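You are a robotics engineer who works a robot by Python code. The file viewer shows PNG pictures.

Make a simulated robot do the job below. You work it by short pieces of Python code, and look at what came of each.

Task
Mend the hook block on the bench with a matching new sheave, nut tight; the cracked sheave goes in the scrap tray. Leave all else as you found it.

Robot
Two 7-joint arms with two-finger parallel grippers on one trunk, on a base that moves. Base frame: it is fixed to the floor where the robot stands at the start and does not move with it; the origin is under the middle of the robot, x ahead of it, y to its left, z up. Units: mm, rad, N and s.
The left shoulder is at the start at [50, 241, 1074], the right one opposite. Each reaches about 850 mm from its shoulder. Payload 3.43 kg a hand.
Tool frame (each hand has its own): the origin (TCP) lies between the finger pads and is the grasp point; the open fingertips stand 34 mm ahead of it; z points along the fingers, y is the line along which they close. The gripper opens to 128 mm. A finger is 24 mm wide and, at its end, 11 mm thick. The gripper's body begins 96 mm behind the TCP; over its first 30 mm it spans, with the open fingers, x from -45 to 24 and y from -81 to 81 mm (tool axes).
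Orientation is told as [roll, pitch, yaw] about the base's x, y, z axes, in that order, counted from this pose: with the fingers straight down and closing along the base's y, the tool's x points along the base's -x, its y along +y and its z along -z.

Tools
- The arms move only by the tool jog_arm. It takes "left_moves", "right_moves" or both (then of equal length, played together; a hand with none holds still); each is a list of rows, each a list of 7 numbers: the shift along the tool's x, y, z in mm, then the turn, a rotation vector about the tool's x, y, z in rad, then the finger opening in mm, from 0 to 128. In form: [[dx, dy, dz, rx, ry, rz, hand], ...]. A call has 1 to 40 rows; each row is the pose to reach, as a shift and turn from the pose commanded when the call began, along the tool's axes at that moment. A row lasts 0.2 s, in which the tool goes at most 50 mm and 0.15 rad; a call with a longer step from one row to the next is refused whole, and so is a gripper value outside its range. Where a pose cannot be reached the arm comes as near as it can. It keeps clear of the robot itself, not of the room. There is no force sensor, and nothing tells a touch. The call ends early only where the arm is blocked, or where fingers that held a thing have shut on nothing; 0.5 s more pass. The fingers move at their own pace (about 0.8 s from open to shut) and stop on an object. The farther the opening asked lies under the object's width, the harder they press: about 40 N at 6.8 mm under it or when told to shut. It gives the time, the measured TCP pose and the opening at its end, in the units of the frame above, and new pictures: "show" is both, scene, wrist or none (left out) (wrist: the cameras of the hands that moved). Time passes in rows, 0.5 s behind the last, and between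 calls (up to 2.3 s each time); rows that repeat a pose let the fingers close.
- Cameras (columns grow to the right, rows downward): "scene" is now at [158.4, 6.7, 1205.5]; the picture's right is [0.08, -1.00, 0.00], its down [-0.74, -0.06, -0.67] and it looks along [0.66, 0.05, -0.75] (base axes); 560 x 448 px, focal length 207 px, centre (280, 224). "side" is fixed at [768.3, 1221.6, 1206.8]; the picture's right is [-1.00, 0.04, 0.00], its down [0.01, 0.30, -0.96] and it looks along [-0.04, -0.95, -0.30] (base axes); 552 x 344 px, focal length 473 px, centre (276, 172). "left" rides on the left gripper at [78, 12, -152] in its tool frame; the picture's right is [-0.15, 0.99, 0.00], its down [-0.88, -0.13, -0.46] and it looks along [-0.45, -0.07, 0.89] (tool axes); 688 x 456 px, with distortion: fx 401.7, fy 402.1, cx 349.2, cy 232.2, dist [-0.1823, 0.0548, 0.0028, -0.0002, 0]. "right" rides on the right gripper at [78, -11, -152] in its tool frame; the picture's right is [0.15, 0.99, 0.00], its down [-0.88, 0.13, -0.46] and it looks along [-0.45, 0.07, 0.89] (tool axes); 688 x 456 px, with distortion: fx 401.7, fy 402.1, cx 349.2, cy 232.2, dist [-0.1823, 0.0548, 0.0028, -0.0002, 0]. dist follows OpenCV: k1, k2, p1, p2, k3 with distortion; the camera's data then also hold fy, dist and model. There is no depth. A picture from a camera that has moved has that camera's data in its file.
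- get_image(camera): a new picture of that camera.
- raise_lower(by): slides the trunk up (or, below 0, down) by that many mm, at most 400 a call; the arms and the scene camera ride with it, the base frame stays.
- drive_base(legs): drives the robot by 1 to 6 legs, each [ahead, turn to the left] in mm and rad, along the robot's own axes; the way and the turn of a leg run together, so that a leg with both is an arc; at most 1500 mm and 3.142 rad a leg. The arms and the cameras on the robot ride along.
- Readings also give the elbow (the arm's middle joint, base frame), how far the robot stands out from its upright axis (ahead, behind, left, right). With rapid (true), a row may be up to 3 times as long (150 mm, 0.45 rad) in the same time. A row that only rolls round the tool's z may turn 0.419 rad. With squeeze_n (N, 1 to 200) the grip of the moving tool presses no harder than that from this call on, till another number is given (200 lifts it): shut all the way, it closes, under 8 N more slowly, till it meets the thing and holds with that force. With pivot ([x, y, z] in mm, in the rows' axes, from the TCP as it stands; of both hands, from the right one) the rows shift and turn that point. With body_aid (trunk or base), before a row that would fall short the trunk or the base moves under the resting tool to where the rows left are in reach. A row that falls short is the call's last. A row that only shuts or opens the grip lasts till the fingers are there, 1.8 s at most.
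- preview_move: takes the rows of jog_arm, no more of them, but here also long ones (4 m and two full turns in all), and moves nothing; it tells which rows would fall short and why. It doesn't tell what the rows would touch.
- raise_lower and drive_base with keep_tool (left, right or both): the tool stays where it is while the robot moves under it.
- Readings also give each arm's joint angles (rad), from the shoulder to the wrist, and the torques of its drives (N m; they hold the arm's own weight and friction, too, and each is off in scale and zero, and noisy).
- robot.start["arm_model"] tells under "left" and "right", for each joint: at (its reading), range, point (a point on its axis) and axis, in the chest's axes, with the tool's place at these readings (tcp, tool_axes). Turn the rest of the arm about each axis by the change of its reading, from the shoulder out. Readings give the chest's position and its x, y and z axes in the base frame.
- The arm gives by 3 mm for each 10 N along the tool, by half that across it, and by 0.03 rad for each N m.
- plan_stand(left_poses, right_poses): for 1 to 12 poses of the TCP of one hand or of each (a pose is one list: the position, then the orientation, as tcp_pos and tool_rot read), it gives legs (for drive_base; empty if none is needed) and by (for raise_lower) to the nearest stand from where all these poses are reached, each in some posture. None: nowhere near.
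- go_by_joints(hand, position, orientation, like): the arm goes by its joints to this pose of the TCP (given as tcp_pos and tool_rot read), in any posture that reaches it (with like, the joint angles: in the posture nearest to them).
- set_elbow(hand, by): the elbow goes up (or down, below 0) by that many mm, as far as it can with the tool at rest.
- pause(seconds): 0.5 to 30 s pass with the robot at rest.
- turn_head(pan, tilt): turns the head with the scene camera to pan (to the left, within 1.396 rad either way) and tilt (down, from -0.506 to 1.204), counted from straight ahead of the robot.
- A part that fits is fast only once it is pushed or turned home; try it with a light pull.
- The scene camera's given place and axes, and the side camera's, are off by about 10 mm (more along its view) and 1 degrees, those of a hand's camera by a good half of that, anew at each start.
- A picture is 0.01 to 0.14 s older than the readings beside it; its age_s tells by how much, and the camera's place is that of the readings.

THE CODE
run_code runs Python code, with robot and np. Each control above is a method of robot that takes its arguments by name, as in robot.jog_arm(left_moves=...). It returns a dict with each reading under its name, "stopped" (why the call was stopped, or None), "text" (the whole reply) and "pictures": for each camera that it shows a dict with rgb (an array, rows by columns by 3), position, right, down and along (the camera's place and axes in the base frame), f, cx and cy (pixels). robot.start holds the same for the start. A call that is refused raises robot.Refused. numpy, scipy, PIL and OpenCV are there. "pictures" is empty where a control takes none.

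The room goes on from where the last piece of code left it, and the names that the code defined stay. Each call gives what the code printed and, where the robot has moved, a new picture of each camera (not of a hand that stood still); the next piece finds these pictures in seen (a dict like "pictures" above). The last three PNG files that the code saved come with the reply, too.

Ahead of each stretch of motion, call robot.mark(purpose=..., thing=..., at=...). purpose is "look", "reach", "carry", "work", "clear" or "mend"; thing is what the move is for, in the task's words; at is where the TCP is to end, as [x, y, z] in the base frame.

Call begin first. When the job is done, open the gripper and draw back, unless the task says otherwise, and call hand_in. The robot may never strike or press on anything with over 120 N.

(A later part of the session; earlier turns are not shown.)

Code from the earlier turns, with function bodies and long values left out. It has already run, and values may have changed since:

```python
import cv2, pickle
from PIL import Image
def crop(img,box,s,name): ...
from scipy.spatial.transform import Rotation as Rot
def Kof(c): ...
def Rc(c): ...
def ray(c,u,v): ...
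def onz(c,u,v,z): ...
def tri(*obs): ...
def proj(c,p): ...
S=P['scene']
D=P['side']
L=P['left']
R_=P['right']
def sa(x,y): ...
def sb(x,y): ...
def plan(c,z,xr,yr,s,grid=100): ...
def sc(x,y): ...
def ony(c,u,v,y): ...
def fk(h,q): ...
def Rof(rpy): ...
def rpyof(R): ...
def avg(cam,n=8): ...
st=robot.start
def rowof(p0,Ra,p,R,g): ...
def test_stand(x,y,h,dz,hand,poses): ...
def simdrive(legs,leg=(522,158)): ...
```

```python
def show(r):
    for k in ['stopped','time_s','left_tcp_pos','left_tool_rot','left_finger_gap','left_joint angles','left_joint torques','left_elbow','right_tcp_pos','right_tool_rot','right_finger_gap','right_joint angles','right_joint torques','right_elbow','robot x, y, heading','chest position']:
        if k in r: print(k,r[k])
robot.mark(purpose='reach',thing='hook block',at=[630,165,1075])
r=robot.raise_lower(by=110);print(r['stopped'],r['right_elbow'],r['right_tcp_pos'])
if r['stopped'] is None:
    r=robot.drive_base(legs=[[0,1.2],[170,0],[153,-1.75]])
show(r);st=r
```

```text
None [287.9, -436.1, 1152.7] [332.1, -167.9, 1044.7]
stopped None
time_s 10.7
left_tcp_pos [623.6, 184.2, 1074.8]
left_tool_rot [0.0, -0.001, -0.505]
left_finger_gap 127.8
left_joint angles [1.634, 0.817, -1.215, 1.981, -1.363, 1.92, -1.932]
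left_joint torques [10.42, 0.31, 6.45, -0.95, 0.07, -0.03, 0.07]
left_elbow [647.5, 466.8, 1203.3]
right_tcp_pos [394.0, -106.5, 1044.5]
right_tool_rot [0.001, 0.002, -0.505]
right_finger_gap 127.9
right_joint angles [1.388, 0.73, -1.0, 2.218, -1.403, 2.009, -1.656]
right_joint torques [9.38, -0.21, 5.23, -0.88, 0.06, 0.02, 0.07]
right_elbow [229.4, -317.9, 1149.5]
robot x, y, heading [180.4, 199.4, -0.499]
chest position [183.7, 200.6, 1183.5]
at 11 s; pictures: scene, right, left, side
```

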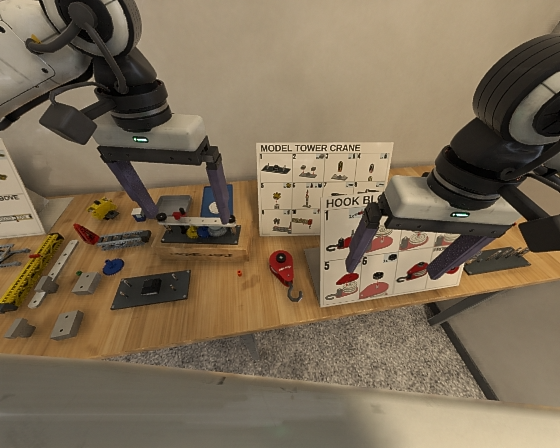

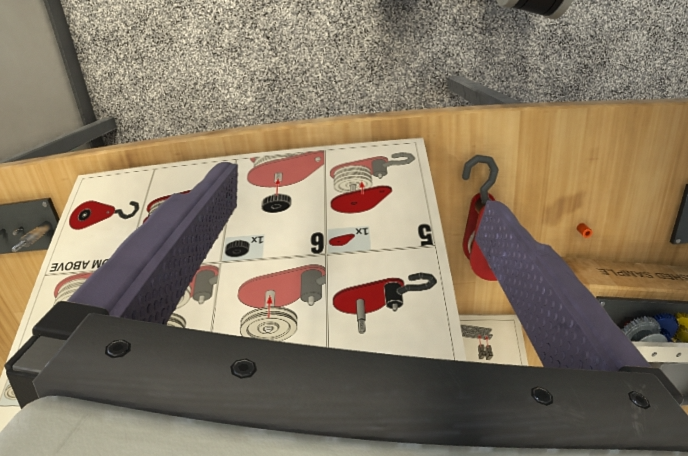

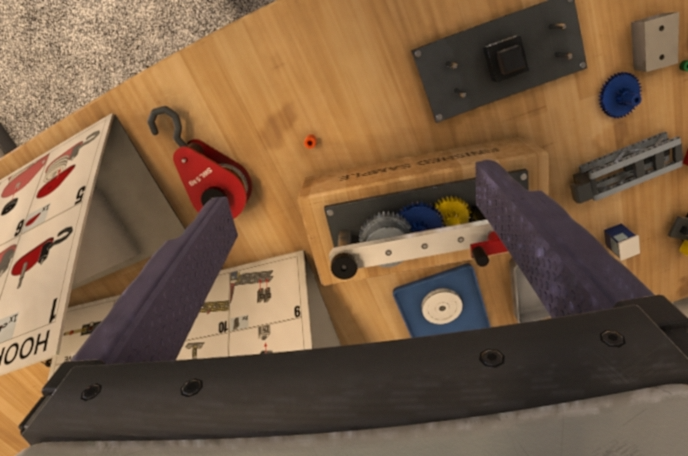

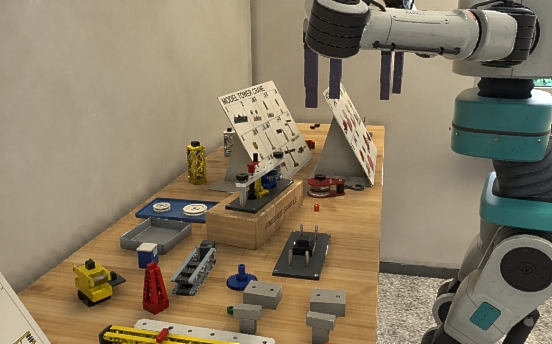

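```python
P1=dict(seen)
L3=avg('left');R3=avg('right');S3=avg('scene')
crop(L3['rgb'],(120,80,540,350),3.5,'a.png')
im=Image.fromarray(R3['rgb']).crop((40,120,620,370)).rotate(180);im.resize((im.width*5//2,im.height*5//2),Image.BICUBIC).save('b.png')
crop(S3['rgb'],(130,170,480,330),4.3,'c.png')
for c in (L3,R3,P1['left']): print({a:b for a,b in c.items() if a!='rgb'})
```

```text
{'position': array([ 563. ,  231.9, 1225.7]), 'right': array([ 0.606,  0.795, -0.001]), 'down': array([ 0.707, -0.538,  0.458]), 'along': array([ 0.364, -0.278, -0.889]), 'f': 401.7, 'cx': 349.2, 'cy': 232.2, 'fy': 402.1, 'dist': array([-0.182,  0.055,  0.003, -0.   ,  0.   ]), 'model': 'radial', 'age_s': 0.047}
{'position': array([ 320.7,  -79.4, 1195.1]), 'right': array([ 0.351,  0.936, -0.001]), 'down': array([ 0.834, -0.312,  0.455]), 'along': array([ 0.426, -0.16 , -0.89 ]), 'f': 401.7, 'cx': 349.2, 'cy': 232.2, 'fy': 402.1, 'dist': array([-0.182,  0.055,  0.003, -0.   ,  0.   ]), 'model': 'radial', 'age_s': 0.037}
{'position': array([ 563. ,  231.9, 1225.7]), 'right': array([ 0.606,  0.795, -0.001]), 'down': array([ 0.707, -0.538,  0.458]), 'along': array([ 0.364, -0.278, -0.889]), 'f': 401.7, 'cx': 349.2, 'cy': 232.2, 'fy': 402.1, 'dist': array([-0.182,  0.055,  0.003, -0.   ,  0.   ]), 'model': 'radial', 'age_s': 0.047}
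at 11 s; pictures: a.png, b.png, c.png
```

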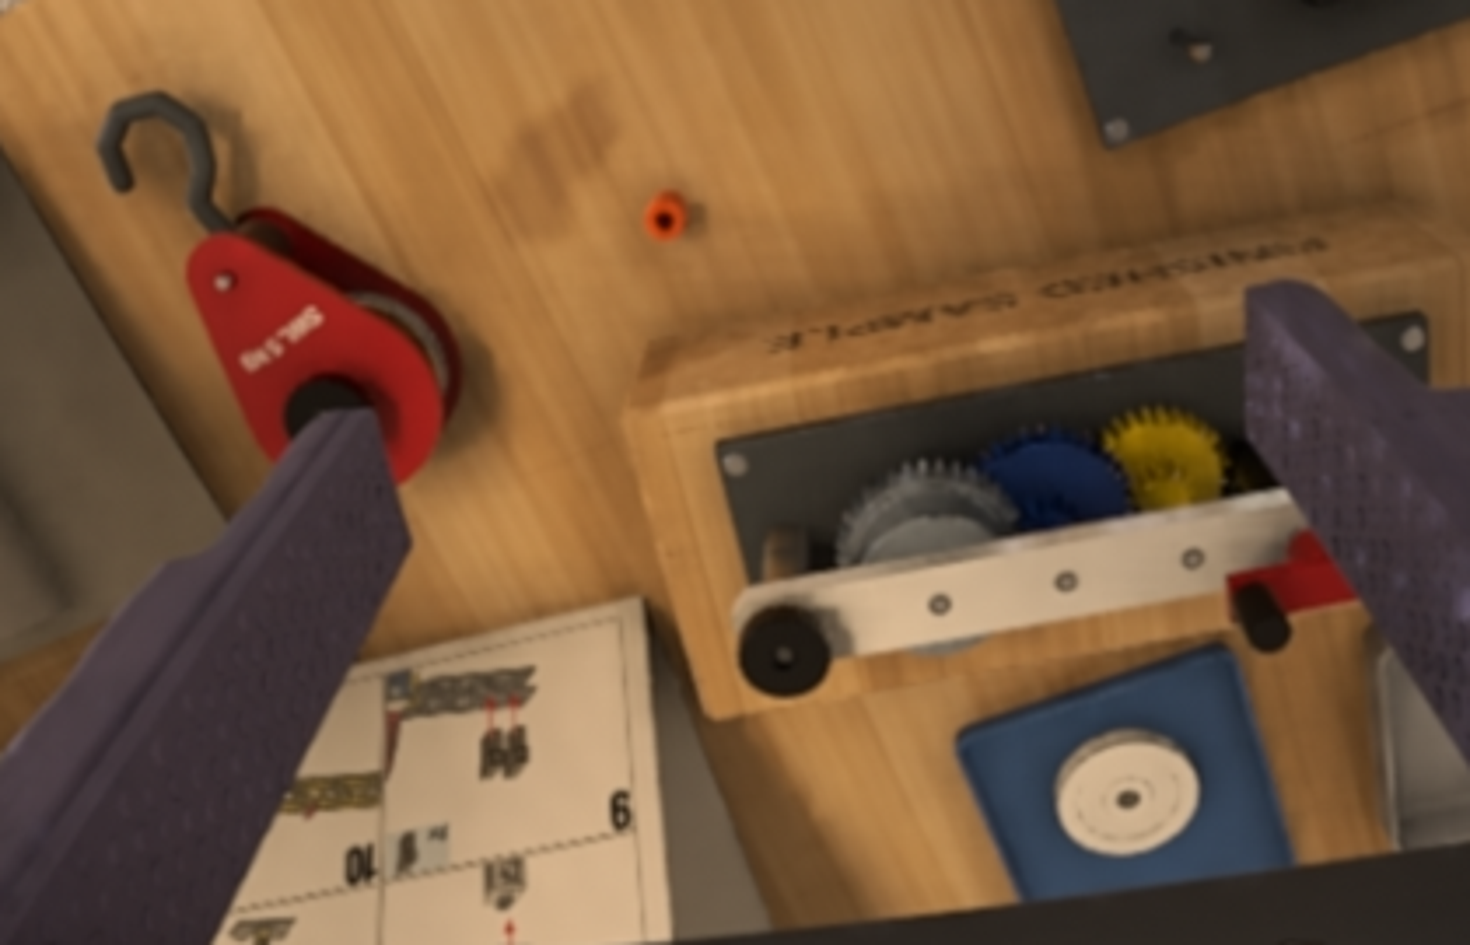

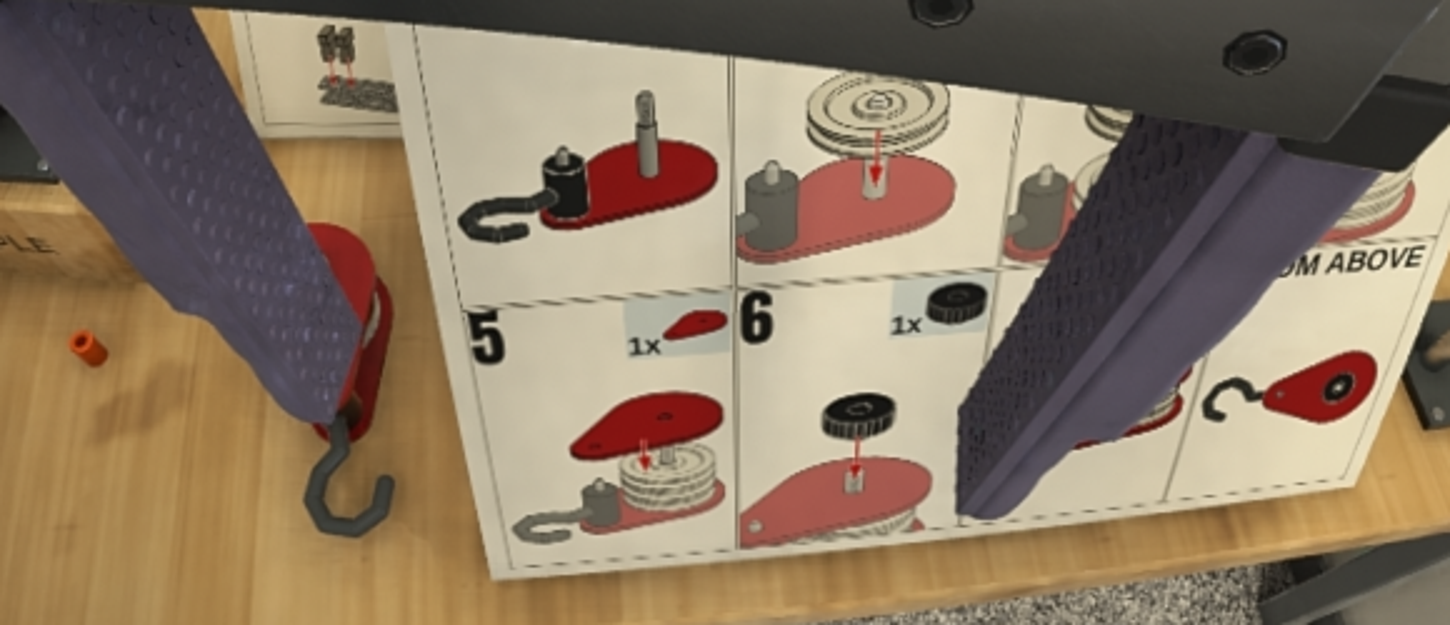

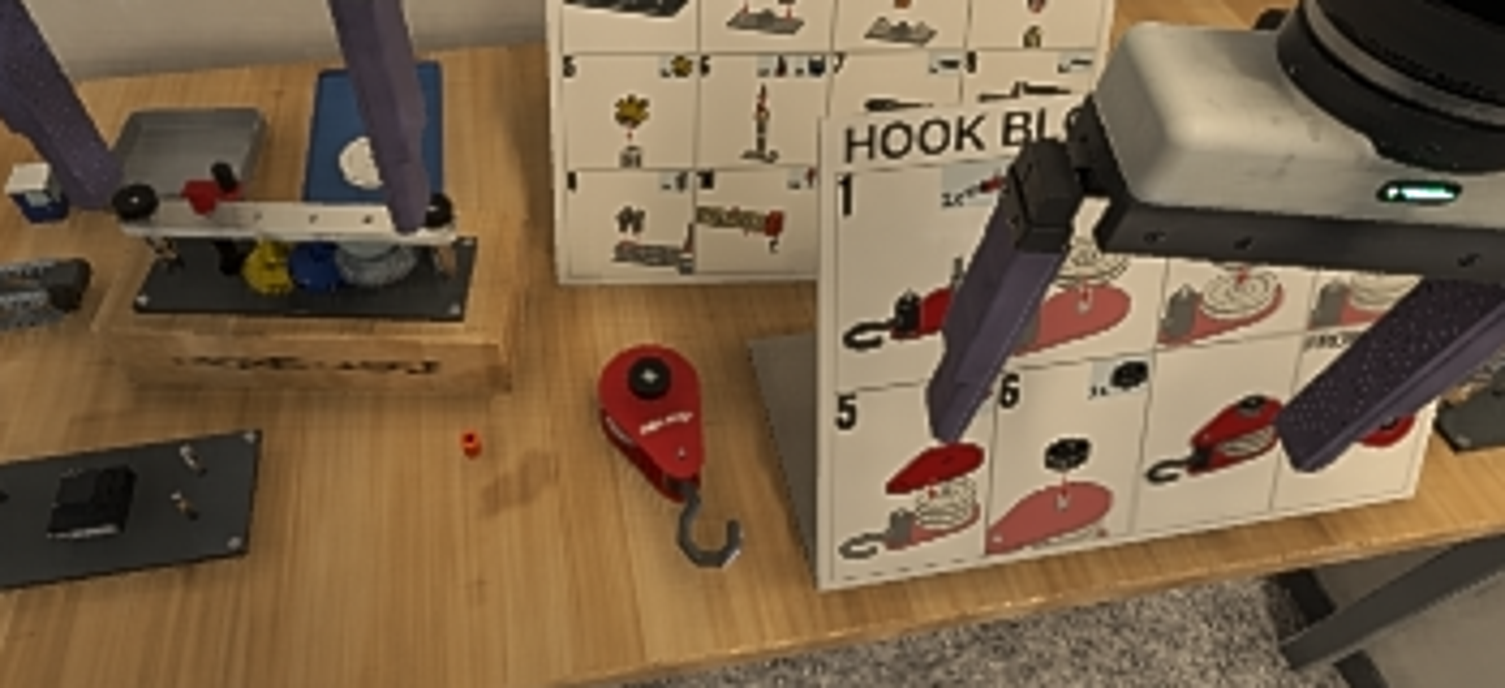

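```python
from scipy.optimize import least_squares
la=lambda x,y:(120+x/3.5-.5,80+y/3.5-.5)
rb=lambda x,y:(620-x/2.5-.5,370-y/2.5-.5)
s3=lambda x,y:(130+x/4.3-.5,170+y/4.3-.5)
rc=lambda x,y:(x/2.6-.5,90+y/2.6-.5)
IM=dict(S=(S,'scene'),D=(D,'side'),L=(L,'left'),R=(R_,'right'),S3=(S3,'scene'),L3=(L3,'left'),R3=(R3,'right'))
OB=dict(
 bBL=dict(S=sa(559,604),D=sb(1366,281),L=(126,216),R=rc(1200,469),L3=(111.5,114),R3=rb(492,578),S3=s3(819,589)),
 bBR=dict(S=sa(1213,803),R=rc(99,39),R3=rb(1353,486),S3=s3(1413,495)),
 bTL=dict(S=sa(672,175),D=sc(807,234),S3=s3(822,116)),
 red=dict(S=sa(370,415),D=sb(1083,371),L=(160+1083/7-.5,270+508/7-.5),L3=la(664,220),R3=rb(81,341),S3=s3(470,439)),
 nut=dict(S=sa(508,410),D=(295+352/14-.5,160+216/14-.5),S3=s3(650,376),L=(160+268/7-.5,270+622/7-.5)),
 pin=dict(S=sa(502,467),D=(295+638/14-.5,160+272/14-.5),L3=la(222,282),S3=s3(682,453)),
 b2BL=dict(S=sa(491,360),L3=la(641,598),R3=rb(259,137),S3=s3(560,283)),
 snut=dict(L3=la(784,655),S=sa(401,229),D=sb(892,115)),
 snut2=dict(S=sa(229,176),D=sb(709,224),S3=s3(132,200)),
 crank=dict(S=sa(280,159),D=sb(777,117),L3=la(1268,630)),
 scrB=dict(L3=la(1116,129),S3=s3(250,437)),
 scrF=dict(L3=(417,54),S3=s3(234,542),L=(449,318),S=sa(200,413)),
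 htip=dict(L3=la(122,183),R3=rb(385,483),R=rc(1247,612),S3=s3(733,524)),
 sh3=dict(L3=la(1128,798),S3=s3(375,222)),
 shS=dict(S=sa(440,212),D=sb(309,380)),
 boxc=dict(S=sa(416,345),D=sb(1014,252),L3=la(624,408),S3=s3(502,348)),
)
del OB['sh3']
CAL={k:np.zeros(6) for k in ['scene','side','left','right']}
def cor(c,name,x=None):
    x=CAL[name] if x is None else x
    R=Rc(c);U,_,Vt=np.linalg.svd(R);R=U@Vt
    d=dict(c);d['position']=np.array(c['position'])+R@x[:3];R=R@Rot.from_rotvec(x[3:]).as_matrix()
    d['right'],d['down'],d['along']=R.T;return d
def ba(extra=None):
    names=list(OB);cams=list(CAL);ims=list(IM)
    X0=np.array([tri(*[(cor(*IM[i]),*uv) for i,uv in OB[n].items()])[0] for n in names])
    def unpack(x):
        return {k:x[6*i:6*i+6] for i,k in enumerate(cams)},{k:x[24+6*i:30+6*i] for i,k in enumerate(ims)},x[24+6*len(ims):].reshape(-1,3)
    def f(x):
        cal,dv,X=unpack(x);res=[]
        for i in ims:
            idx=[j for j,n in enumerate(names) if i in OB[n]]
            if idx:
                c=cor(*IM[i],cal[IM[i][1]]+dv[i])
                res+=list(((proj(c,X[idx])-np.array([OB[names[j]][i] for j in idx]))/.6).ravel())
        for k in cams:
            s=(6,.01) if k in('scene','side') else (3.5,.006)
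            res+=list(cal[k][:3]/s[0])+list(cal[k][3:]/s[1])
        for i in ims: res+=list(dv[i][:3]/.5)+list(dv[i][3:]/.0012)
        if extra: res+=extra(cal,dict(zip(names,X)))
        return np.array(res)
    s=least_squares(f,np.r_[np.concatenate([CAL[k] for k in cams]),np.zeros(6*len(ims)),X0.ravel()],loss='soft_l1',x_scale='jac')
    cal,dv,X=unpack(s.x);sd=unpack(np.sqrt(np.diag(np.linalg.inv(s.jac.T@s.jac))))
    CAL.update(cal);print('cost',s.cost,len(s.fun),np.abs(s.fun).max())
    for k in cams: print(k,cal[k],sd[0][k])
    for n,p,e in zip(names,X,sd[2]): print(n,p.round(1),e.round(1))
    return dict(zip(names,X)),dv
X,DV=ba()
a=plan(cor(L3,'left'),783,(440,660),(-70,90),4,20);b=plan(cor(R3,'right'),783,(440,660),(-70,90),4,20)
Image.fromarray(np.hstack([a,b])).save('a.png')
Image.fromarray(plan(cor(L3,'left'),778,(780,920),(50,250),5,20)).save('b.png')
```

```text
cost 17.99189408903592 180 2.3833600513918425
scene [ -5.244   7.541 -13.139  -0.011   0.008  -0.011] [3.856 3.925 2.748 0.006 0.006 0.004]
side [-0.937  4.563  1.15  -0.006 -0.006  0.002] [5.263 6.472 5.538 0.006 0.004 0.007]
left [-0.791  1.648 -1.231 -0.     0.001  0.006] [2.599 2.63  2.673 0.004 0.005 0.004]
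right [-6.816 -0.863  0.41  -0.002  0.002  0.001] [2.75  2.448 2.652 0.005 0.005 0.004]
bBL [447.1 -46.  756.6] [1.7 1.8 3.4]
bBR [ 335.7 -449.4  757.2] [2.3 4.3 6.4]
bTL [ 592.3  -88.3 1014. ] [2.6 2.7 3.5]
red [629.4 122.5 769. ] [2.1 2.3 3.4]
nut [605.4  -1.3 804.7] [2.2 2.2 3.6]
pin [549.8   1.1 793.4] [1.8 2.1 3.6]
b2BL [741.3  15.  751.5] [2.5 2.4 4. ]
snut [724.4 100.7 897.6] [2.2 2.5 3.4]
snut2 [807.9 274.7 897.9] [2.6 3.3 3.4]
crank [779.4 214.1 927.8] [2.5 2.8 3.3]
scrB [697.6 260.2 760.2] [3.3 3.  7. ]
scrF [624.5 279.5 761.9] [2.5 2.9 3.6]
htip [501.6 -13.2 770.1] [1.8 1.9 3.4]
shS [1019.9   96.   761.7] [3.5 4.2 4.8]
boxc [660.6  85.7 819.6] [2.1 2.5 3.8]
at 11 s; pictures: a.png, b.png
```

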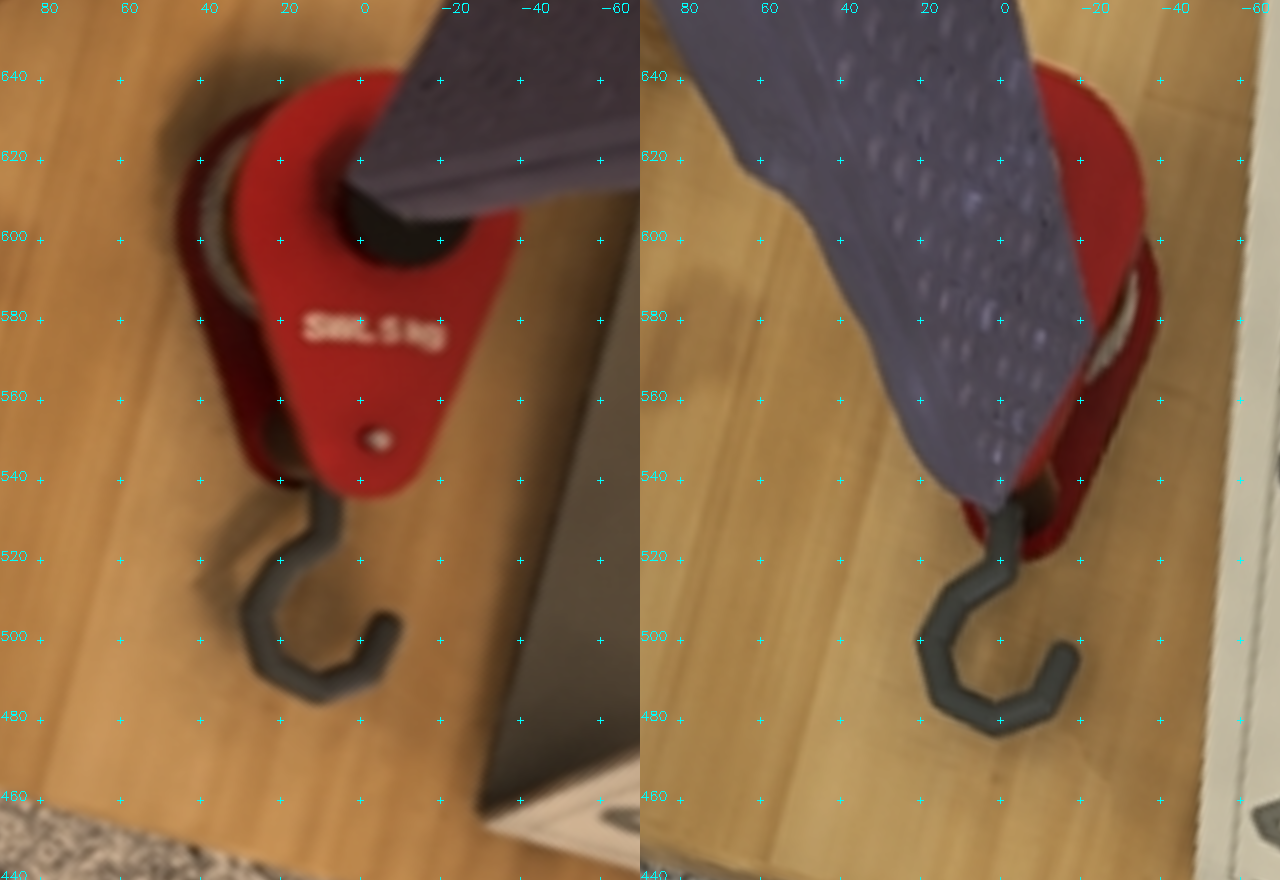

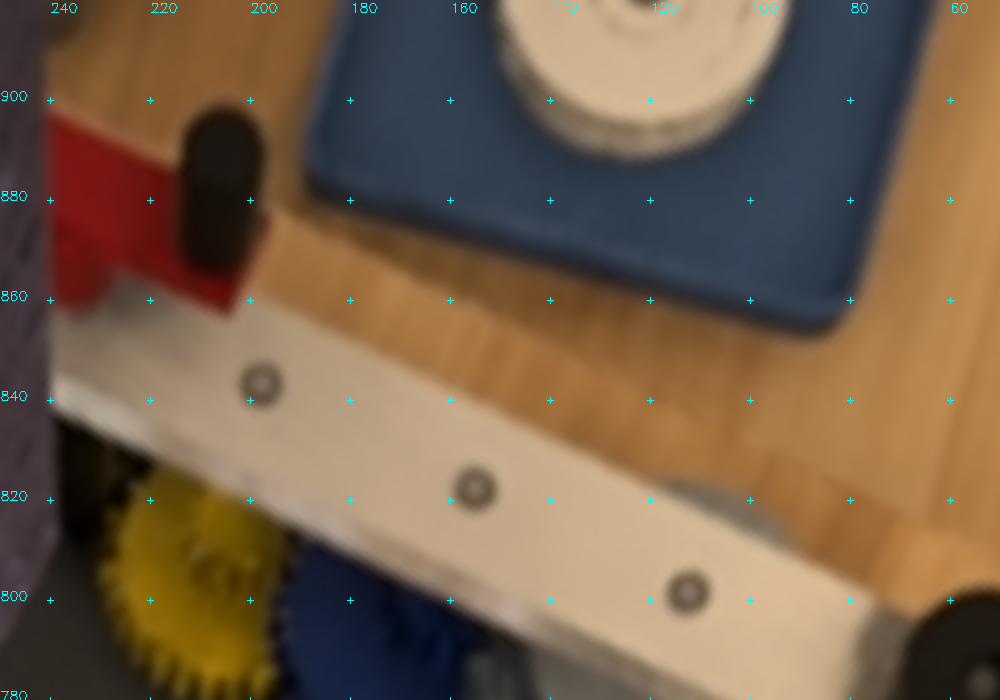

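```python
from scipy.spatial.transform import Slerp
from scipy.ndimage import gaussian_filter1d
CMD={h:[np.array(st[h+'_tcp_pos'],float),Rof(st[h+'_tool_rot']),128.] for h in('left','right')}
def path(h,wps,n=None,vmax=38,wmax=.135,rnd=12,dyaw=None):
    # wps: [(pos,rpy,grip)]; yaw is unwrapped from YAW[h]
    p0,Ra,g0=CMD[h];e0=rpyof(Ra);e0[2]+=2*np.pi*round((YAW[h]-e0[2])/2/np.pi)
    K=np.array([np.r_[p0,e0,g0]]+[np.r_[p,e,g] for p,e,g in wps],float)
    d=np.diff(K,axis=0);ln=np.maximum(np.maximum(np.linalg.norm(d[:,:3],axis=1)/vmax,np.linalg.norm(d[:,3:6],axis=1)/wmax),1e-3)
    s=np.r_[0,np.cumsum(ln)];N=1000;ss=np.linspace(0,s[-1],N)
    Dn=np.array([np.interp(ss,s,K[:,i]) for i in range(7)]).T
    if len(wps)>1 and rnd:
        sig=rnd/vmax/s[-1]*N;pad=min(N-1,int(4*sig)+1)
        E=np.pad(Dn,((pad,pad),(0,0)),mode='reflect',reflect_type='odd');Dn=gaussian_filter1d(E,sig,axis=0)[pad:-pad];Dn[-1]=K[-1]
    n=n or max(2,int(np.ceil(s[-1]/.78)))
    t=np.linspace(0,1,2001);v=np.minimum(1,np.minimum(t,1-t)/.22);u=np.cumsum(v);u/=u[-1]
    uu=np.interp(np.arange(1,n+1)/n,t,u)
    return np.array([np.interp(uu*(N-1),np.arange(N),Dn[:,i]) for i in range(7)]).T
YAW={h:st[h+'_tool_rot'][2] for h in CMD}
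def torows(h,W):
    p0,Ra,_=CMD[h]
    return [[float(v) for v in rowof(p0,Ra,w[:3],Rof(w[3:6]),min(128,max(0,w[6])))] for w in W]
LOG=[]
def brief(r,hs):
    print('t',r['time_s'],'stopped',r['stopped'])
    for h in hs:
        print(' ',h,r[h+'_tcp_pos'],r[h+'_tool_rot'],'gap',r[h+'_finger_gap'],'err',(np.array(r[h+'_tcp_pos'])-CMD[h][0]).round(1),Rot.from_matrix(Rof(r[h+'_tool_rot'])@CMD[h][1].T).as_rotvec().round(3),'\n    q',r[h+'_joint angles'],'tau',r[h+'_joint torques'],'elbow',r[h+'_elbow'])
def play(left=None,right=None,preview=False,**kw):
    global st
    W={h:np.array(w) for h,w in(('left',left),('right',right)) if w is not None}
    args={h+'_moves':torows(h,w) for h,w in W.items()}
    if preview: print(robot.preview_move(**args)['text']);return
    r=robot.jog_arm(**args,**kw);st=r
    for h,w in W.items():
        if r['stopped'] is None: CMD[h]=[w[-1,:3].copy(),Rof(w[-1,3:6]),w[-1,6]];YAW[h]=w[-1,5]
        else: CMD[h]=[np.array(r[h+'_tcp_pos'],float),Rof(r[h+'_tool_rot']),w[-1,6]]
    LOG.append(({h:[np.copy(x) for x in CMD[h]] for h in CMD},{k:v for k,v in r.items() if k!='pictures'}))
    brief(r,W)
    if r['stopped']: print(r['text']);raise RuntimeError('stopped')
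    return r
eR=[0,-.45,.08];zR=Rof(eR)[:,2];graspR=np.array([504,3,763.])-34*zR
WL=path('left',[([605,48,885],[0,0,-1.5],50)],n=11)
WR=path('right',[(graspR-120*zR+[15,0,0],[0,-.33,0.05],54),(graspR-50*zR,eR,54)],n=11,rnd=20)
print(WR)
play(WL,WR,preview=True)
```

```text
[[ 395.902 -103.099 1039.835    0.001   -0.009   -0.487  125.583]
 [ 401.586  -92.932 1025.892    0.001   -0.041   -0.433  118.359]
 [ 410.411  -77.148 1004.246    0.001   -0.092   -0.349  107.145]
 [ 419.565  -60.776  981.792    0.001   -0.144   -0.261   95.512]
 [ 428.719  -44.404  959.339    0.      -0.196   -0.174   83.878]
 [ 437.867  -28.07   936.87     0.      -0.248   -0.087   72.275]
 [ 446.853  -12.848  913.968    0.      -0.3     -0.005   61.518]
 [ 454.97    -3.555  888.755    0.      -0.354    0.048   55.276]
 [ 461.866   -0.903  862.019    0.      -0.405    0.068   54.06 ]
 [ 466.158   -0.149  844.473    0.      -0.439    0.077   54.003]
 [ 467.58     0.08   838.638    0.      -0.45     0.08    54.   ]]
every row is in reach
at 11 s; pictures: scene, side
```

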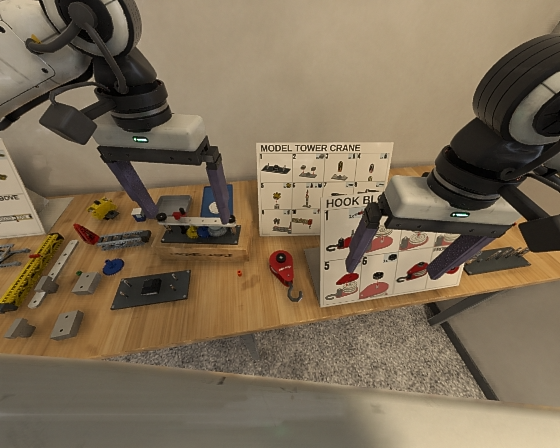

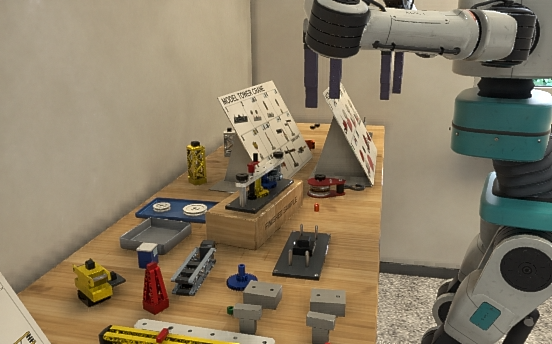

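```python
robot.mark(purpose='reach',thing='hook block',at=[float(v) for v in WR[-1,:3]])
r=play(WL,WR)
L4=avg('left');R4=avg('right')
crop(L4['rgb'],(130,120,490,360),4,'a.png');crop(R4['rgb'],(190,120,550,360),4,'b.png')
```

```text
t 13.4 stopped None
  left [605.9, 50.1, 886.3] [-0.001, -0.001, -1.499] gap 51.3 err [0.9 2.1 1.3] [-0.001  0.001  0.001] 
    q [1.438, 0.429, -1.6, 1.702, -1.698, 1.503, -2.857] tau [12.09, -0.27, 6.86, 0.84, -0.09, 0.02, 0.09] elbow [648.9, 344.9, 1143.0]
  right [467.6, 1.2, 838.4] [-0.002, -0.446, 0.08] gap 55.1 err [ 0.   1.1 -0.2] [-0.002  0.004 -0.001] 
    q [1.15, 0.571, -1.705, 2.29, -2.494, 1.374, -1.927] tau [8.79, -0.14, 5.33, 2.67, -0.35, -0.14, 0.08] elbow [255.1, -285.2, 1068.6]
at 13 s; pictures: scene, right, left, side, a.png, b.png
```

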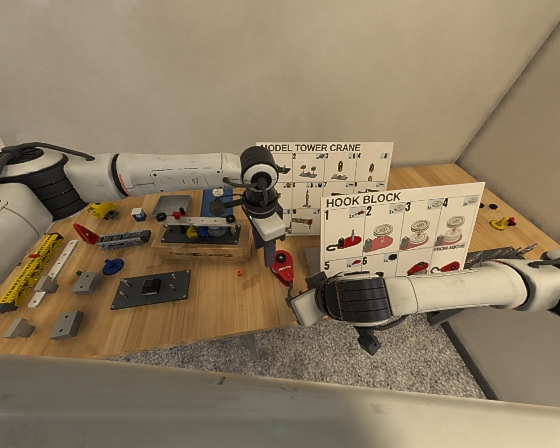

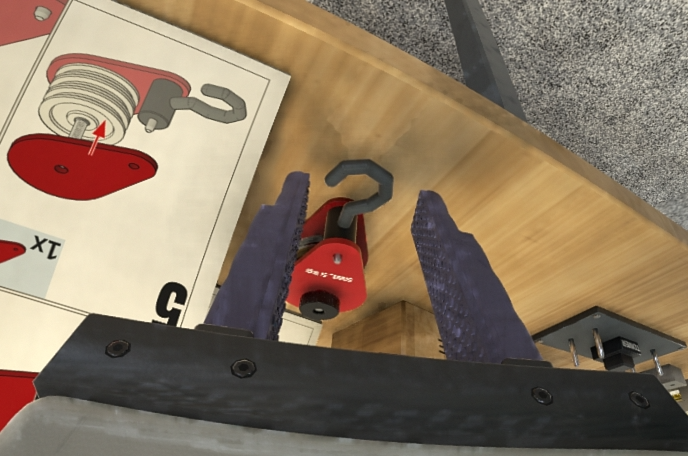

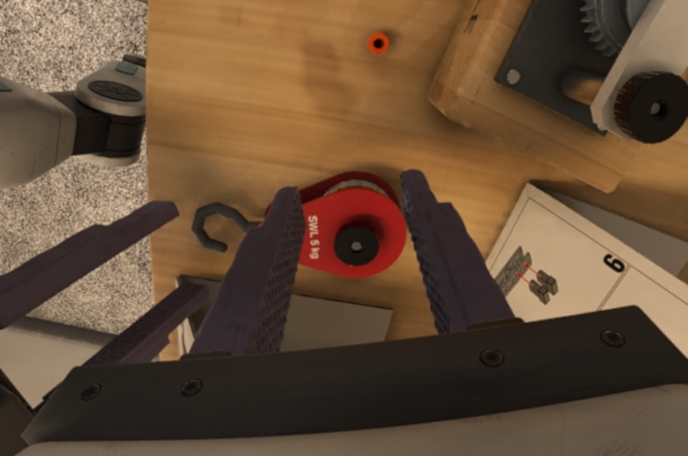

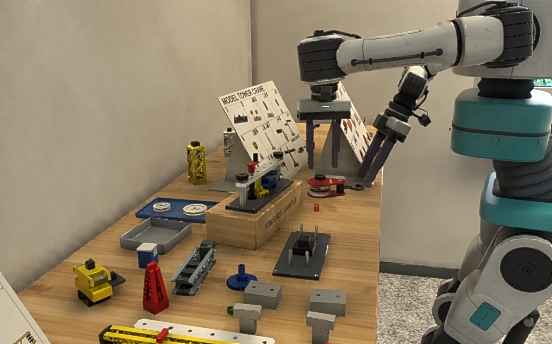

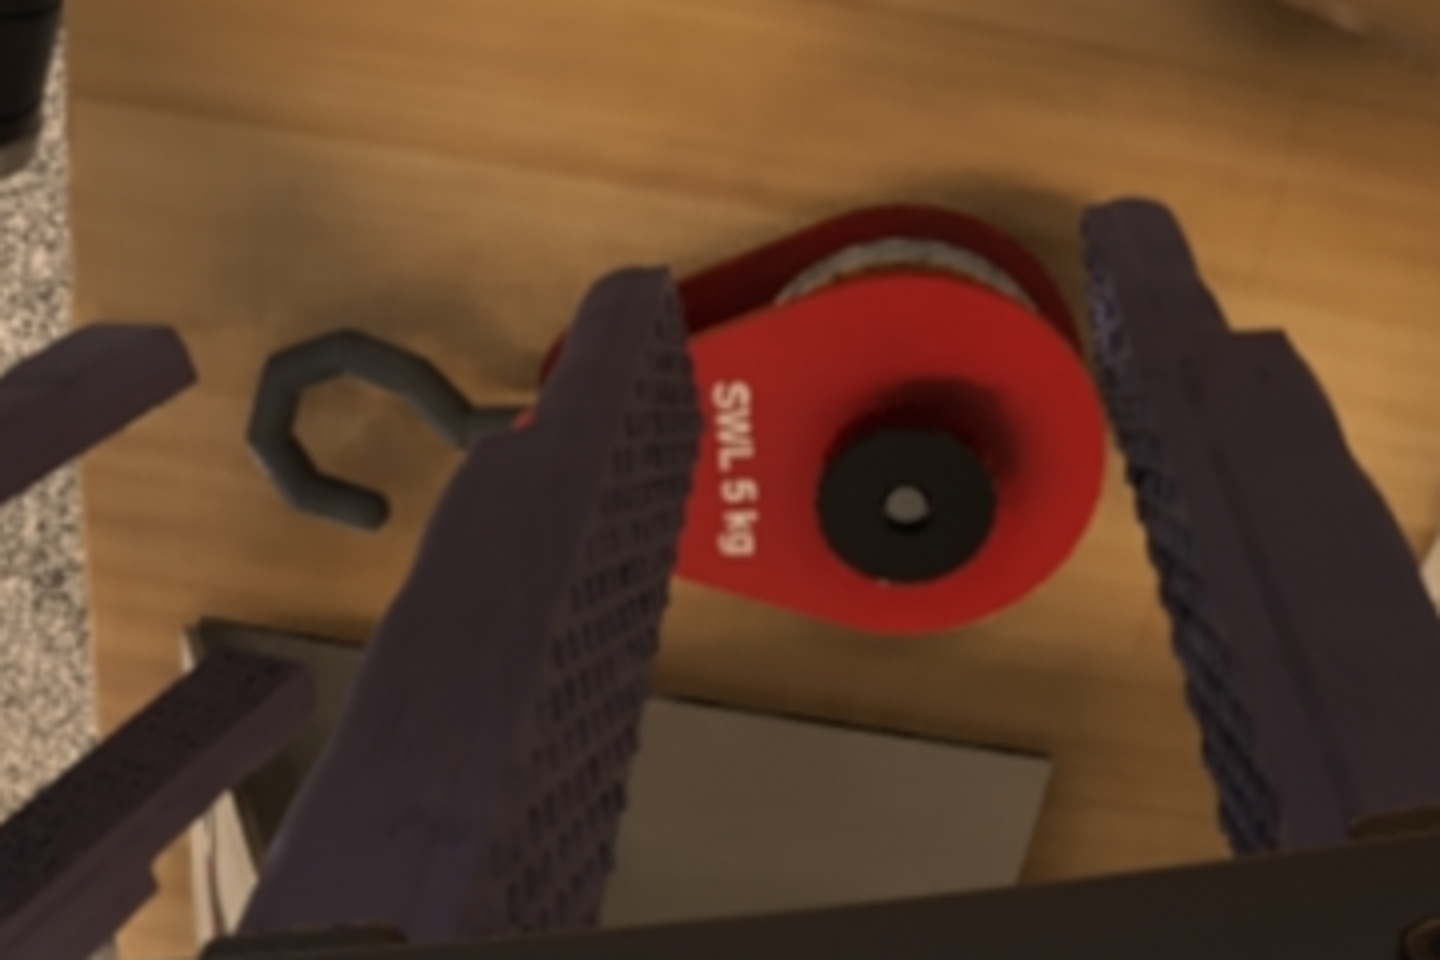

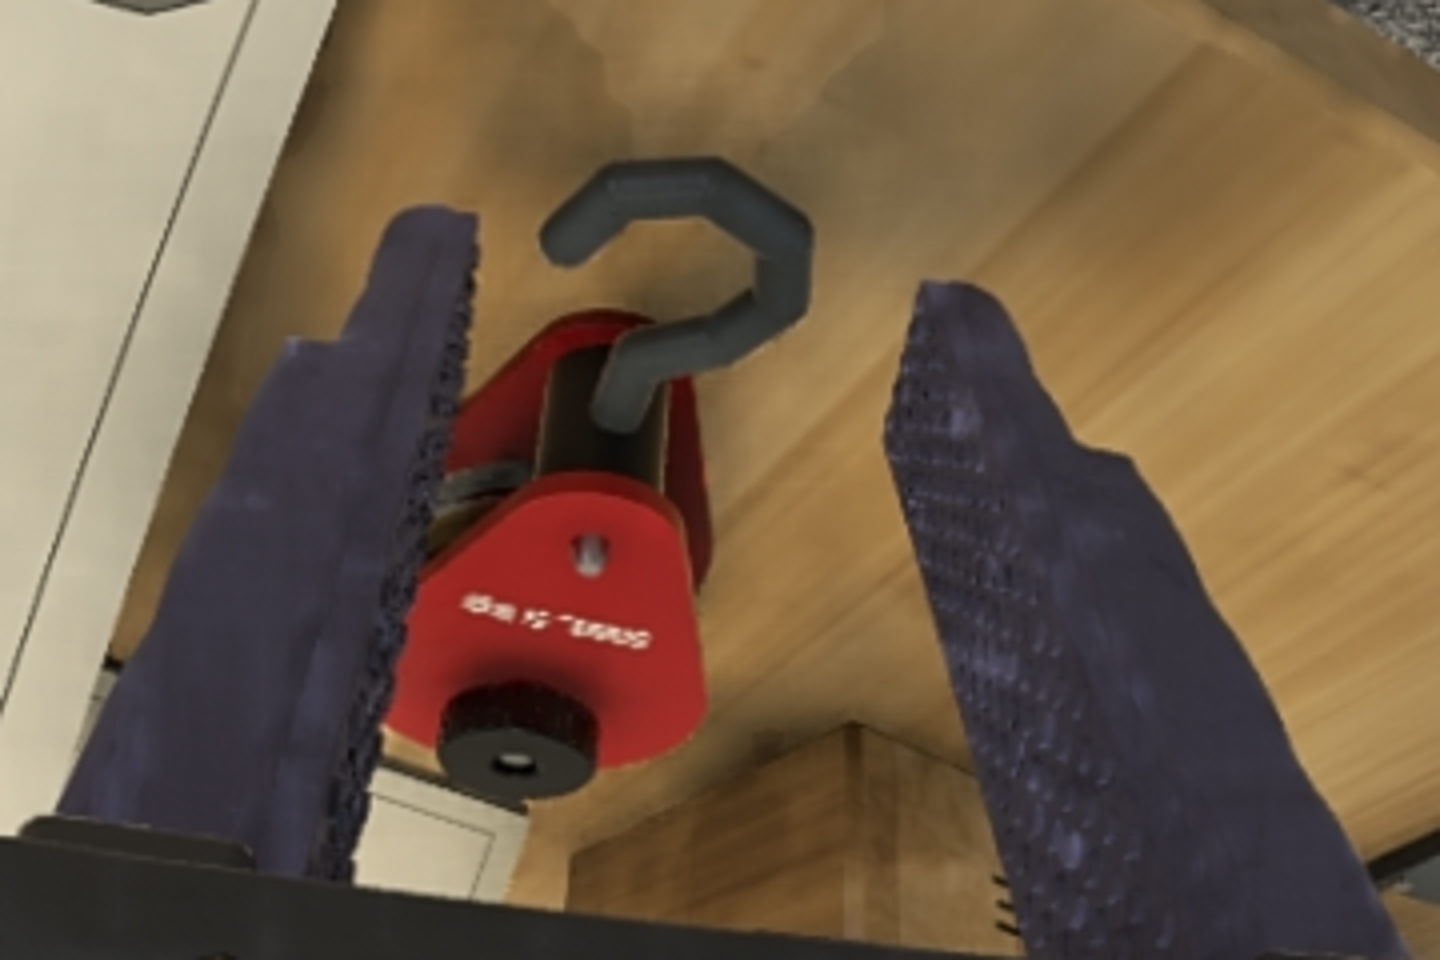

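```python
MOUNT={}
for h in('left','right'):
    c=robot.start['pictures'][h];Rt=Rof(robot.start[h+'_tool_rot']);pt=np.array(robot.start[h+'_tcp_pos'])
    MOUNT[h]=(Rt.T@(c['position']-pt),Rt.T@Rc(c));print(MOUNT[h])
def toolof(c,h):
    R=Rc(c)@MOUNT[h][1].T;U,_,Vt=np.linalg.svd(R);R=U@Vt;return c['position']-R@MOUNT[h][0],R
def look(h,n=6):
    c=avg(h,n)
    if h in MOUNT:
        p,R=toolof(c,h);c['tcp']=p;c['R']=R;c['cmd']=[np.copy(x) for x in CMD[h]]
        print(h,'tcp',p.round(1),rpyof(R).round(4),'err',(p-CMD[h][0]).round(1),Rot.from_matrix(R@CMD[h][1].T).as_rotvec().round(4))
    return c
print(toolof(L4,'left')[0],toolof(R4,'right')[0])
L4=look('left');R4=look('right')
def cropg(img,box,s,name,gam=1.,step=10,marks=None):
    im=Image.fromarray((255*(img/255.)**gam).astype('u1')).crop(box)
    im=np.array(im.resize((int(im.width*s),int(im.height*s)),Image.BICUBIC))
    if step:
        for u in range(-(-box[0]//step)*step,box[2],step):
            x=int((u+.5-box[0])*s);cv2.line(im,(x,0),(x,6),(0,255,255));
            if u%(2*step)==0: cv2.putText(im,str(u),(x-12,18),0,.4,(0,255,255))
        for v in range(-(-box[1]//step)*step,box[3],step):
            y=int((v+.5-box[1])*s);cv2.line(im,(0,y),(6,y),(0,255,255))
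            if v%(2*step)==0: cv2.putText(im,str(v),(8,y+4),0,.4,(0,255,255))
    for pts,col in (marks or []):
        for u,v in pts: cv2.circle(im,(int(round(((u+.5-box[0])*s-.5)*8)),int(round(((v+.5-box[1])*s-.5)*8))),10,col,-1,cv2.LINE_AA,3)
    if name: Image.fromarray(im).save(name)
    return im
def tips(c,g): return [c['tcp']+c['R']@np.array([x,y,34]) for x in(-12,0,12) for y in(-g/2,g/2)]
cropg(L4['rgb'],(130,120,490,360),4,'a.png',.6,marks=[(proj(cor(L4,'left'),tips(L4,50)+tips(R4,54)),(0,255,0)),(proj(cor(L4,'left'),list(X.values())),(255,255,0))])
cropg(R4['rgb'],(190,120,550,360),4,'b.png',.6,marks=[(proj(cor(R4,'right'),tips(R4,54)),(0,255,0)),(proj(cor(R4,'right'),list(X.values())),(255,255,0))])
cropg(L4['rgb'],(348,0,688,220),4,'c.png',.6,marks=[(proj(cor(L4,'left'),list(X.values())),(255,255,0))]);
```

```text
(array([  77.427,   11.805, -150.211]), array([[-0.147, -0.879, -0.453],
       [ 0.989, -0.13 , -0.069],
       [ 0.002, -0.458,  0.889]]))
(array([  77.562,  -10.326, -151.602]), array([[ 0.145, -0.879, -0.453],
       [ 0.989,  0.129,  0.067],
       [-0.001, -0.458,  0.889]]))
[606.128  48.82  886.739] [468.99   -0.181 837.567]
left tcp [606.1  48.8 886.7] [ 0.     0.002 -1.5  ] err [1.1 0.8 1.7] [ 0.002 -0.     0.   ]
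right tcp [469.   -0.2 837.6] [-0.004 -0.445  0.083] err [ 1.4 -0.3 -1.1] [-0.004  0.005  0.001]
at 13 s; pictures: a.png, b.png, c.png
```

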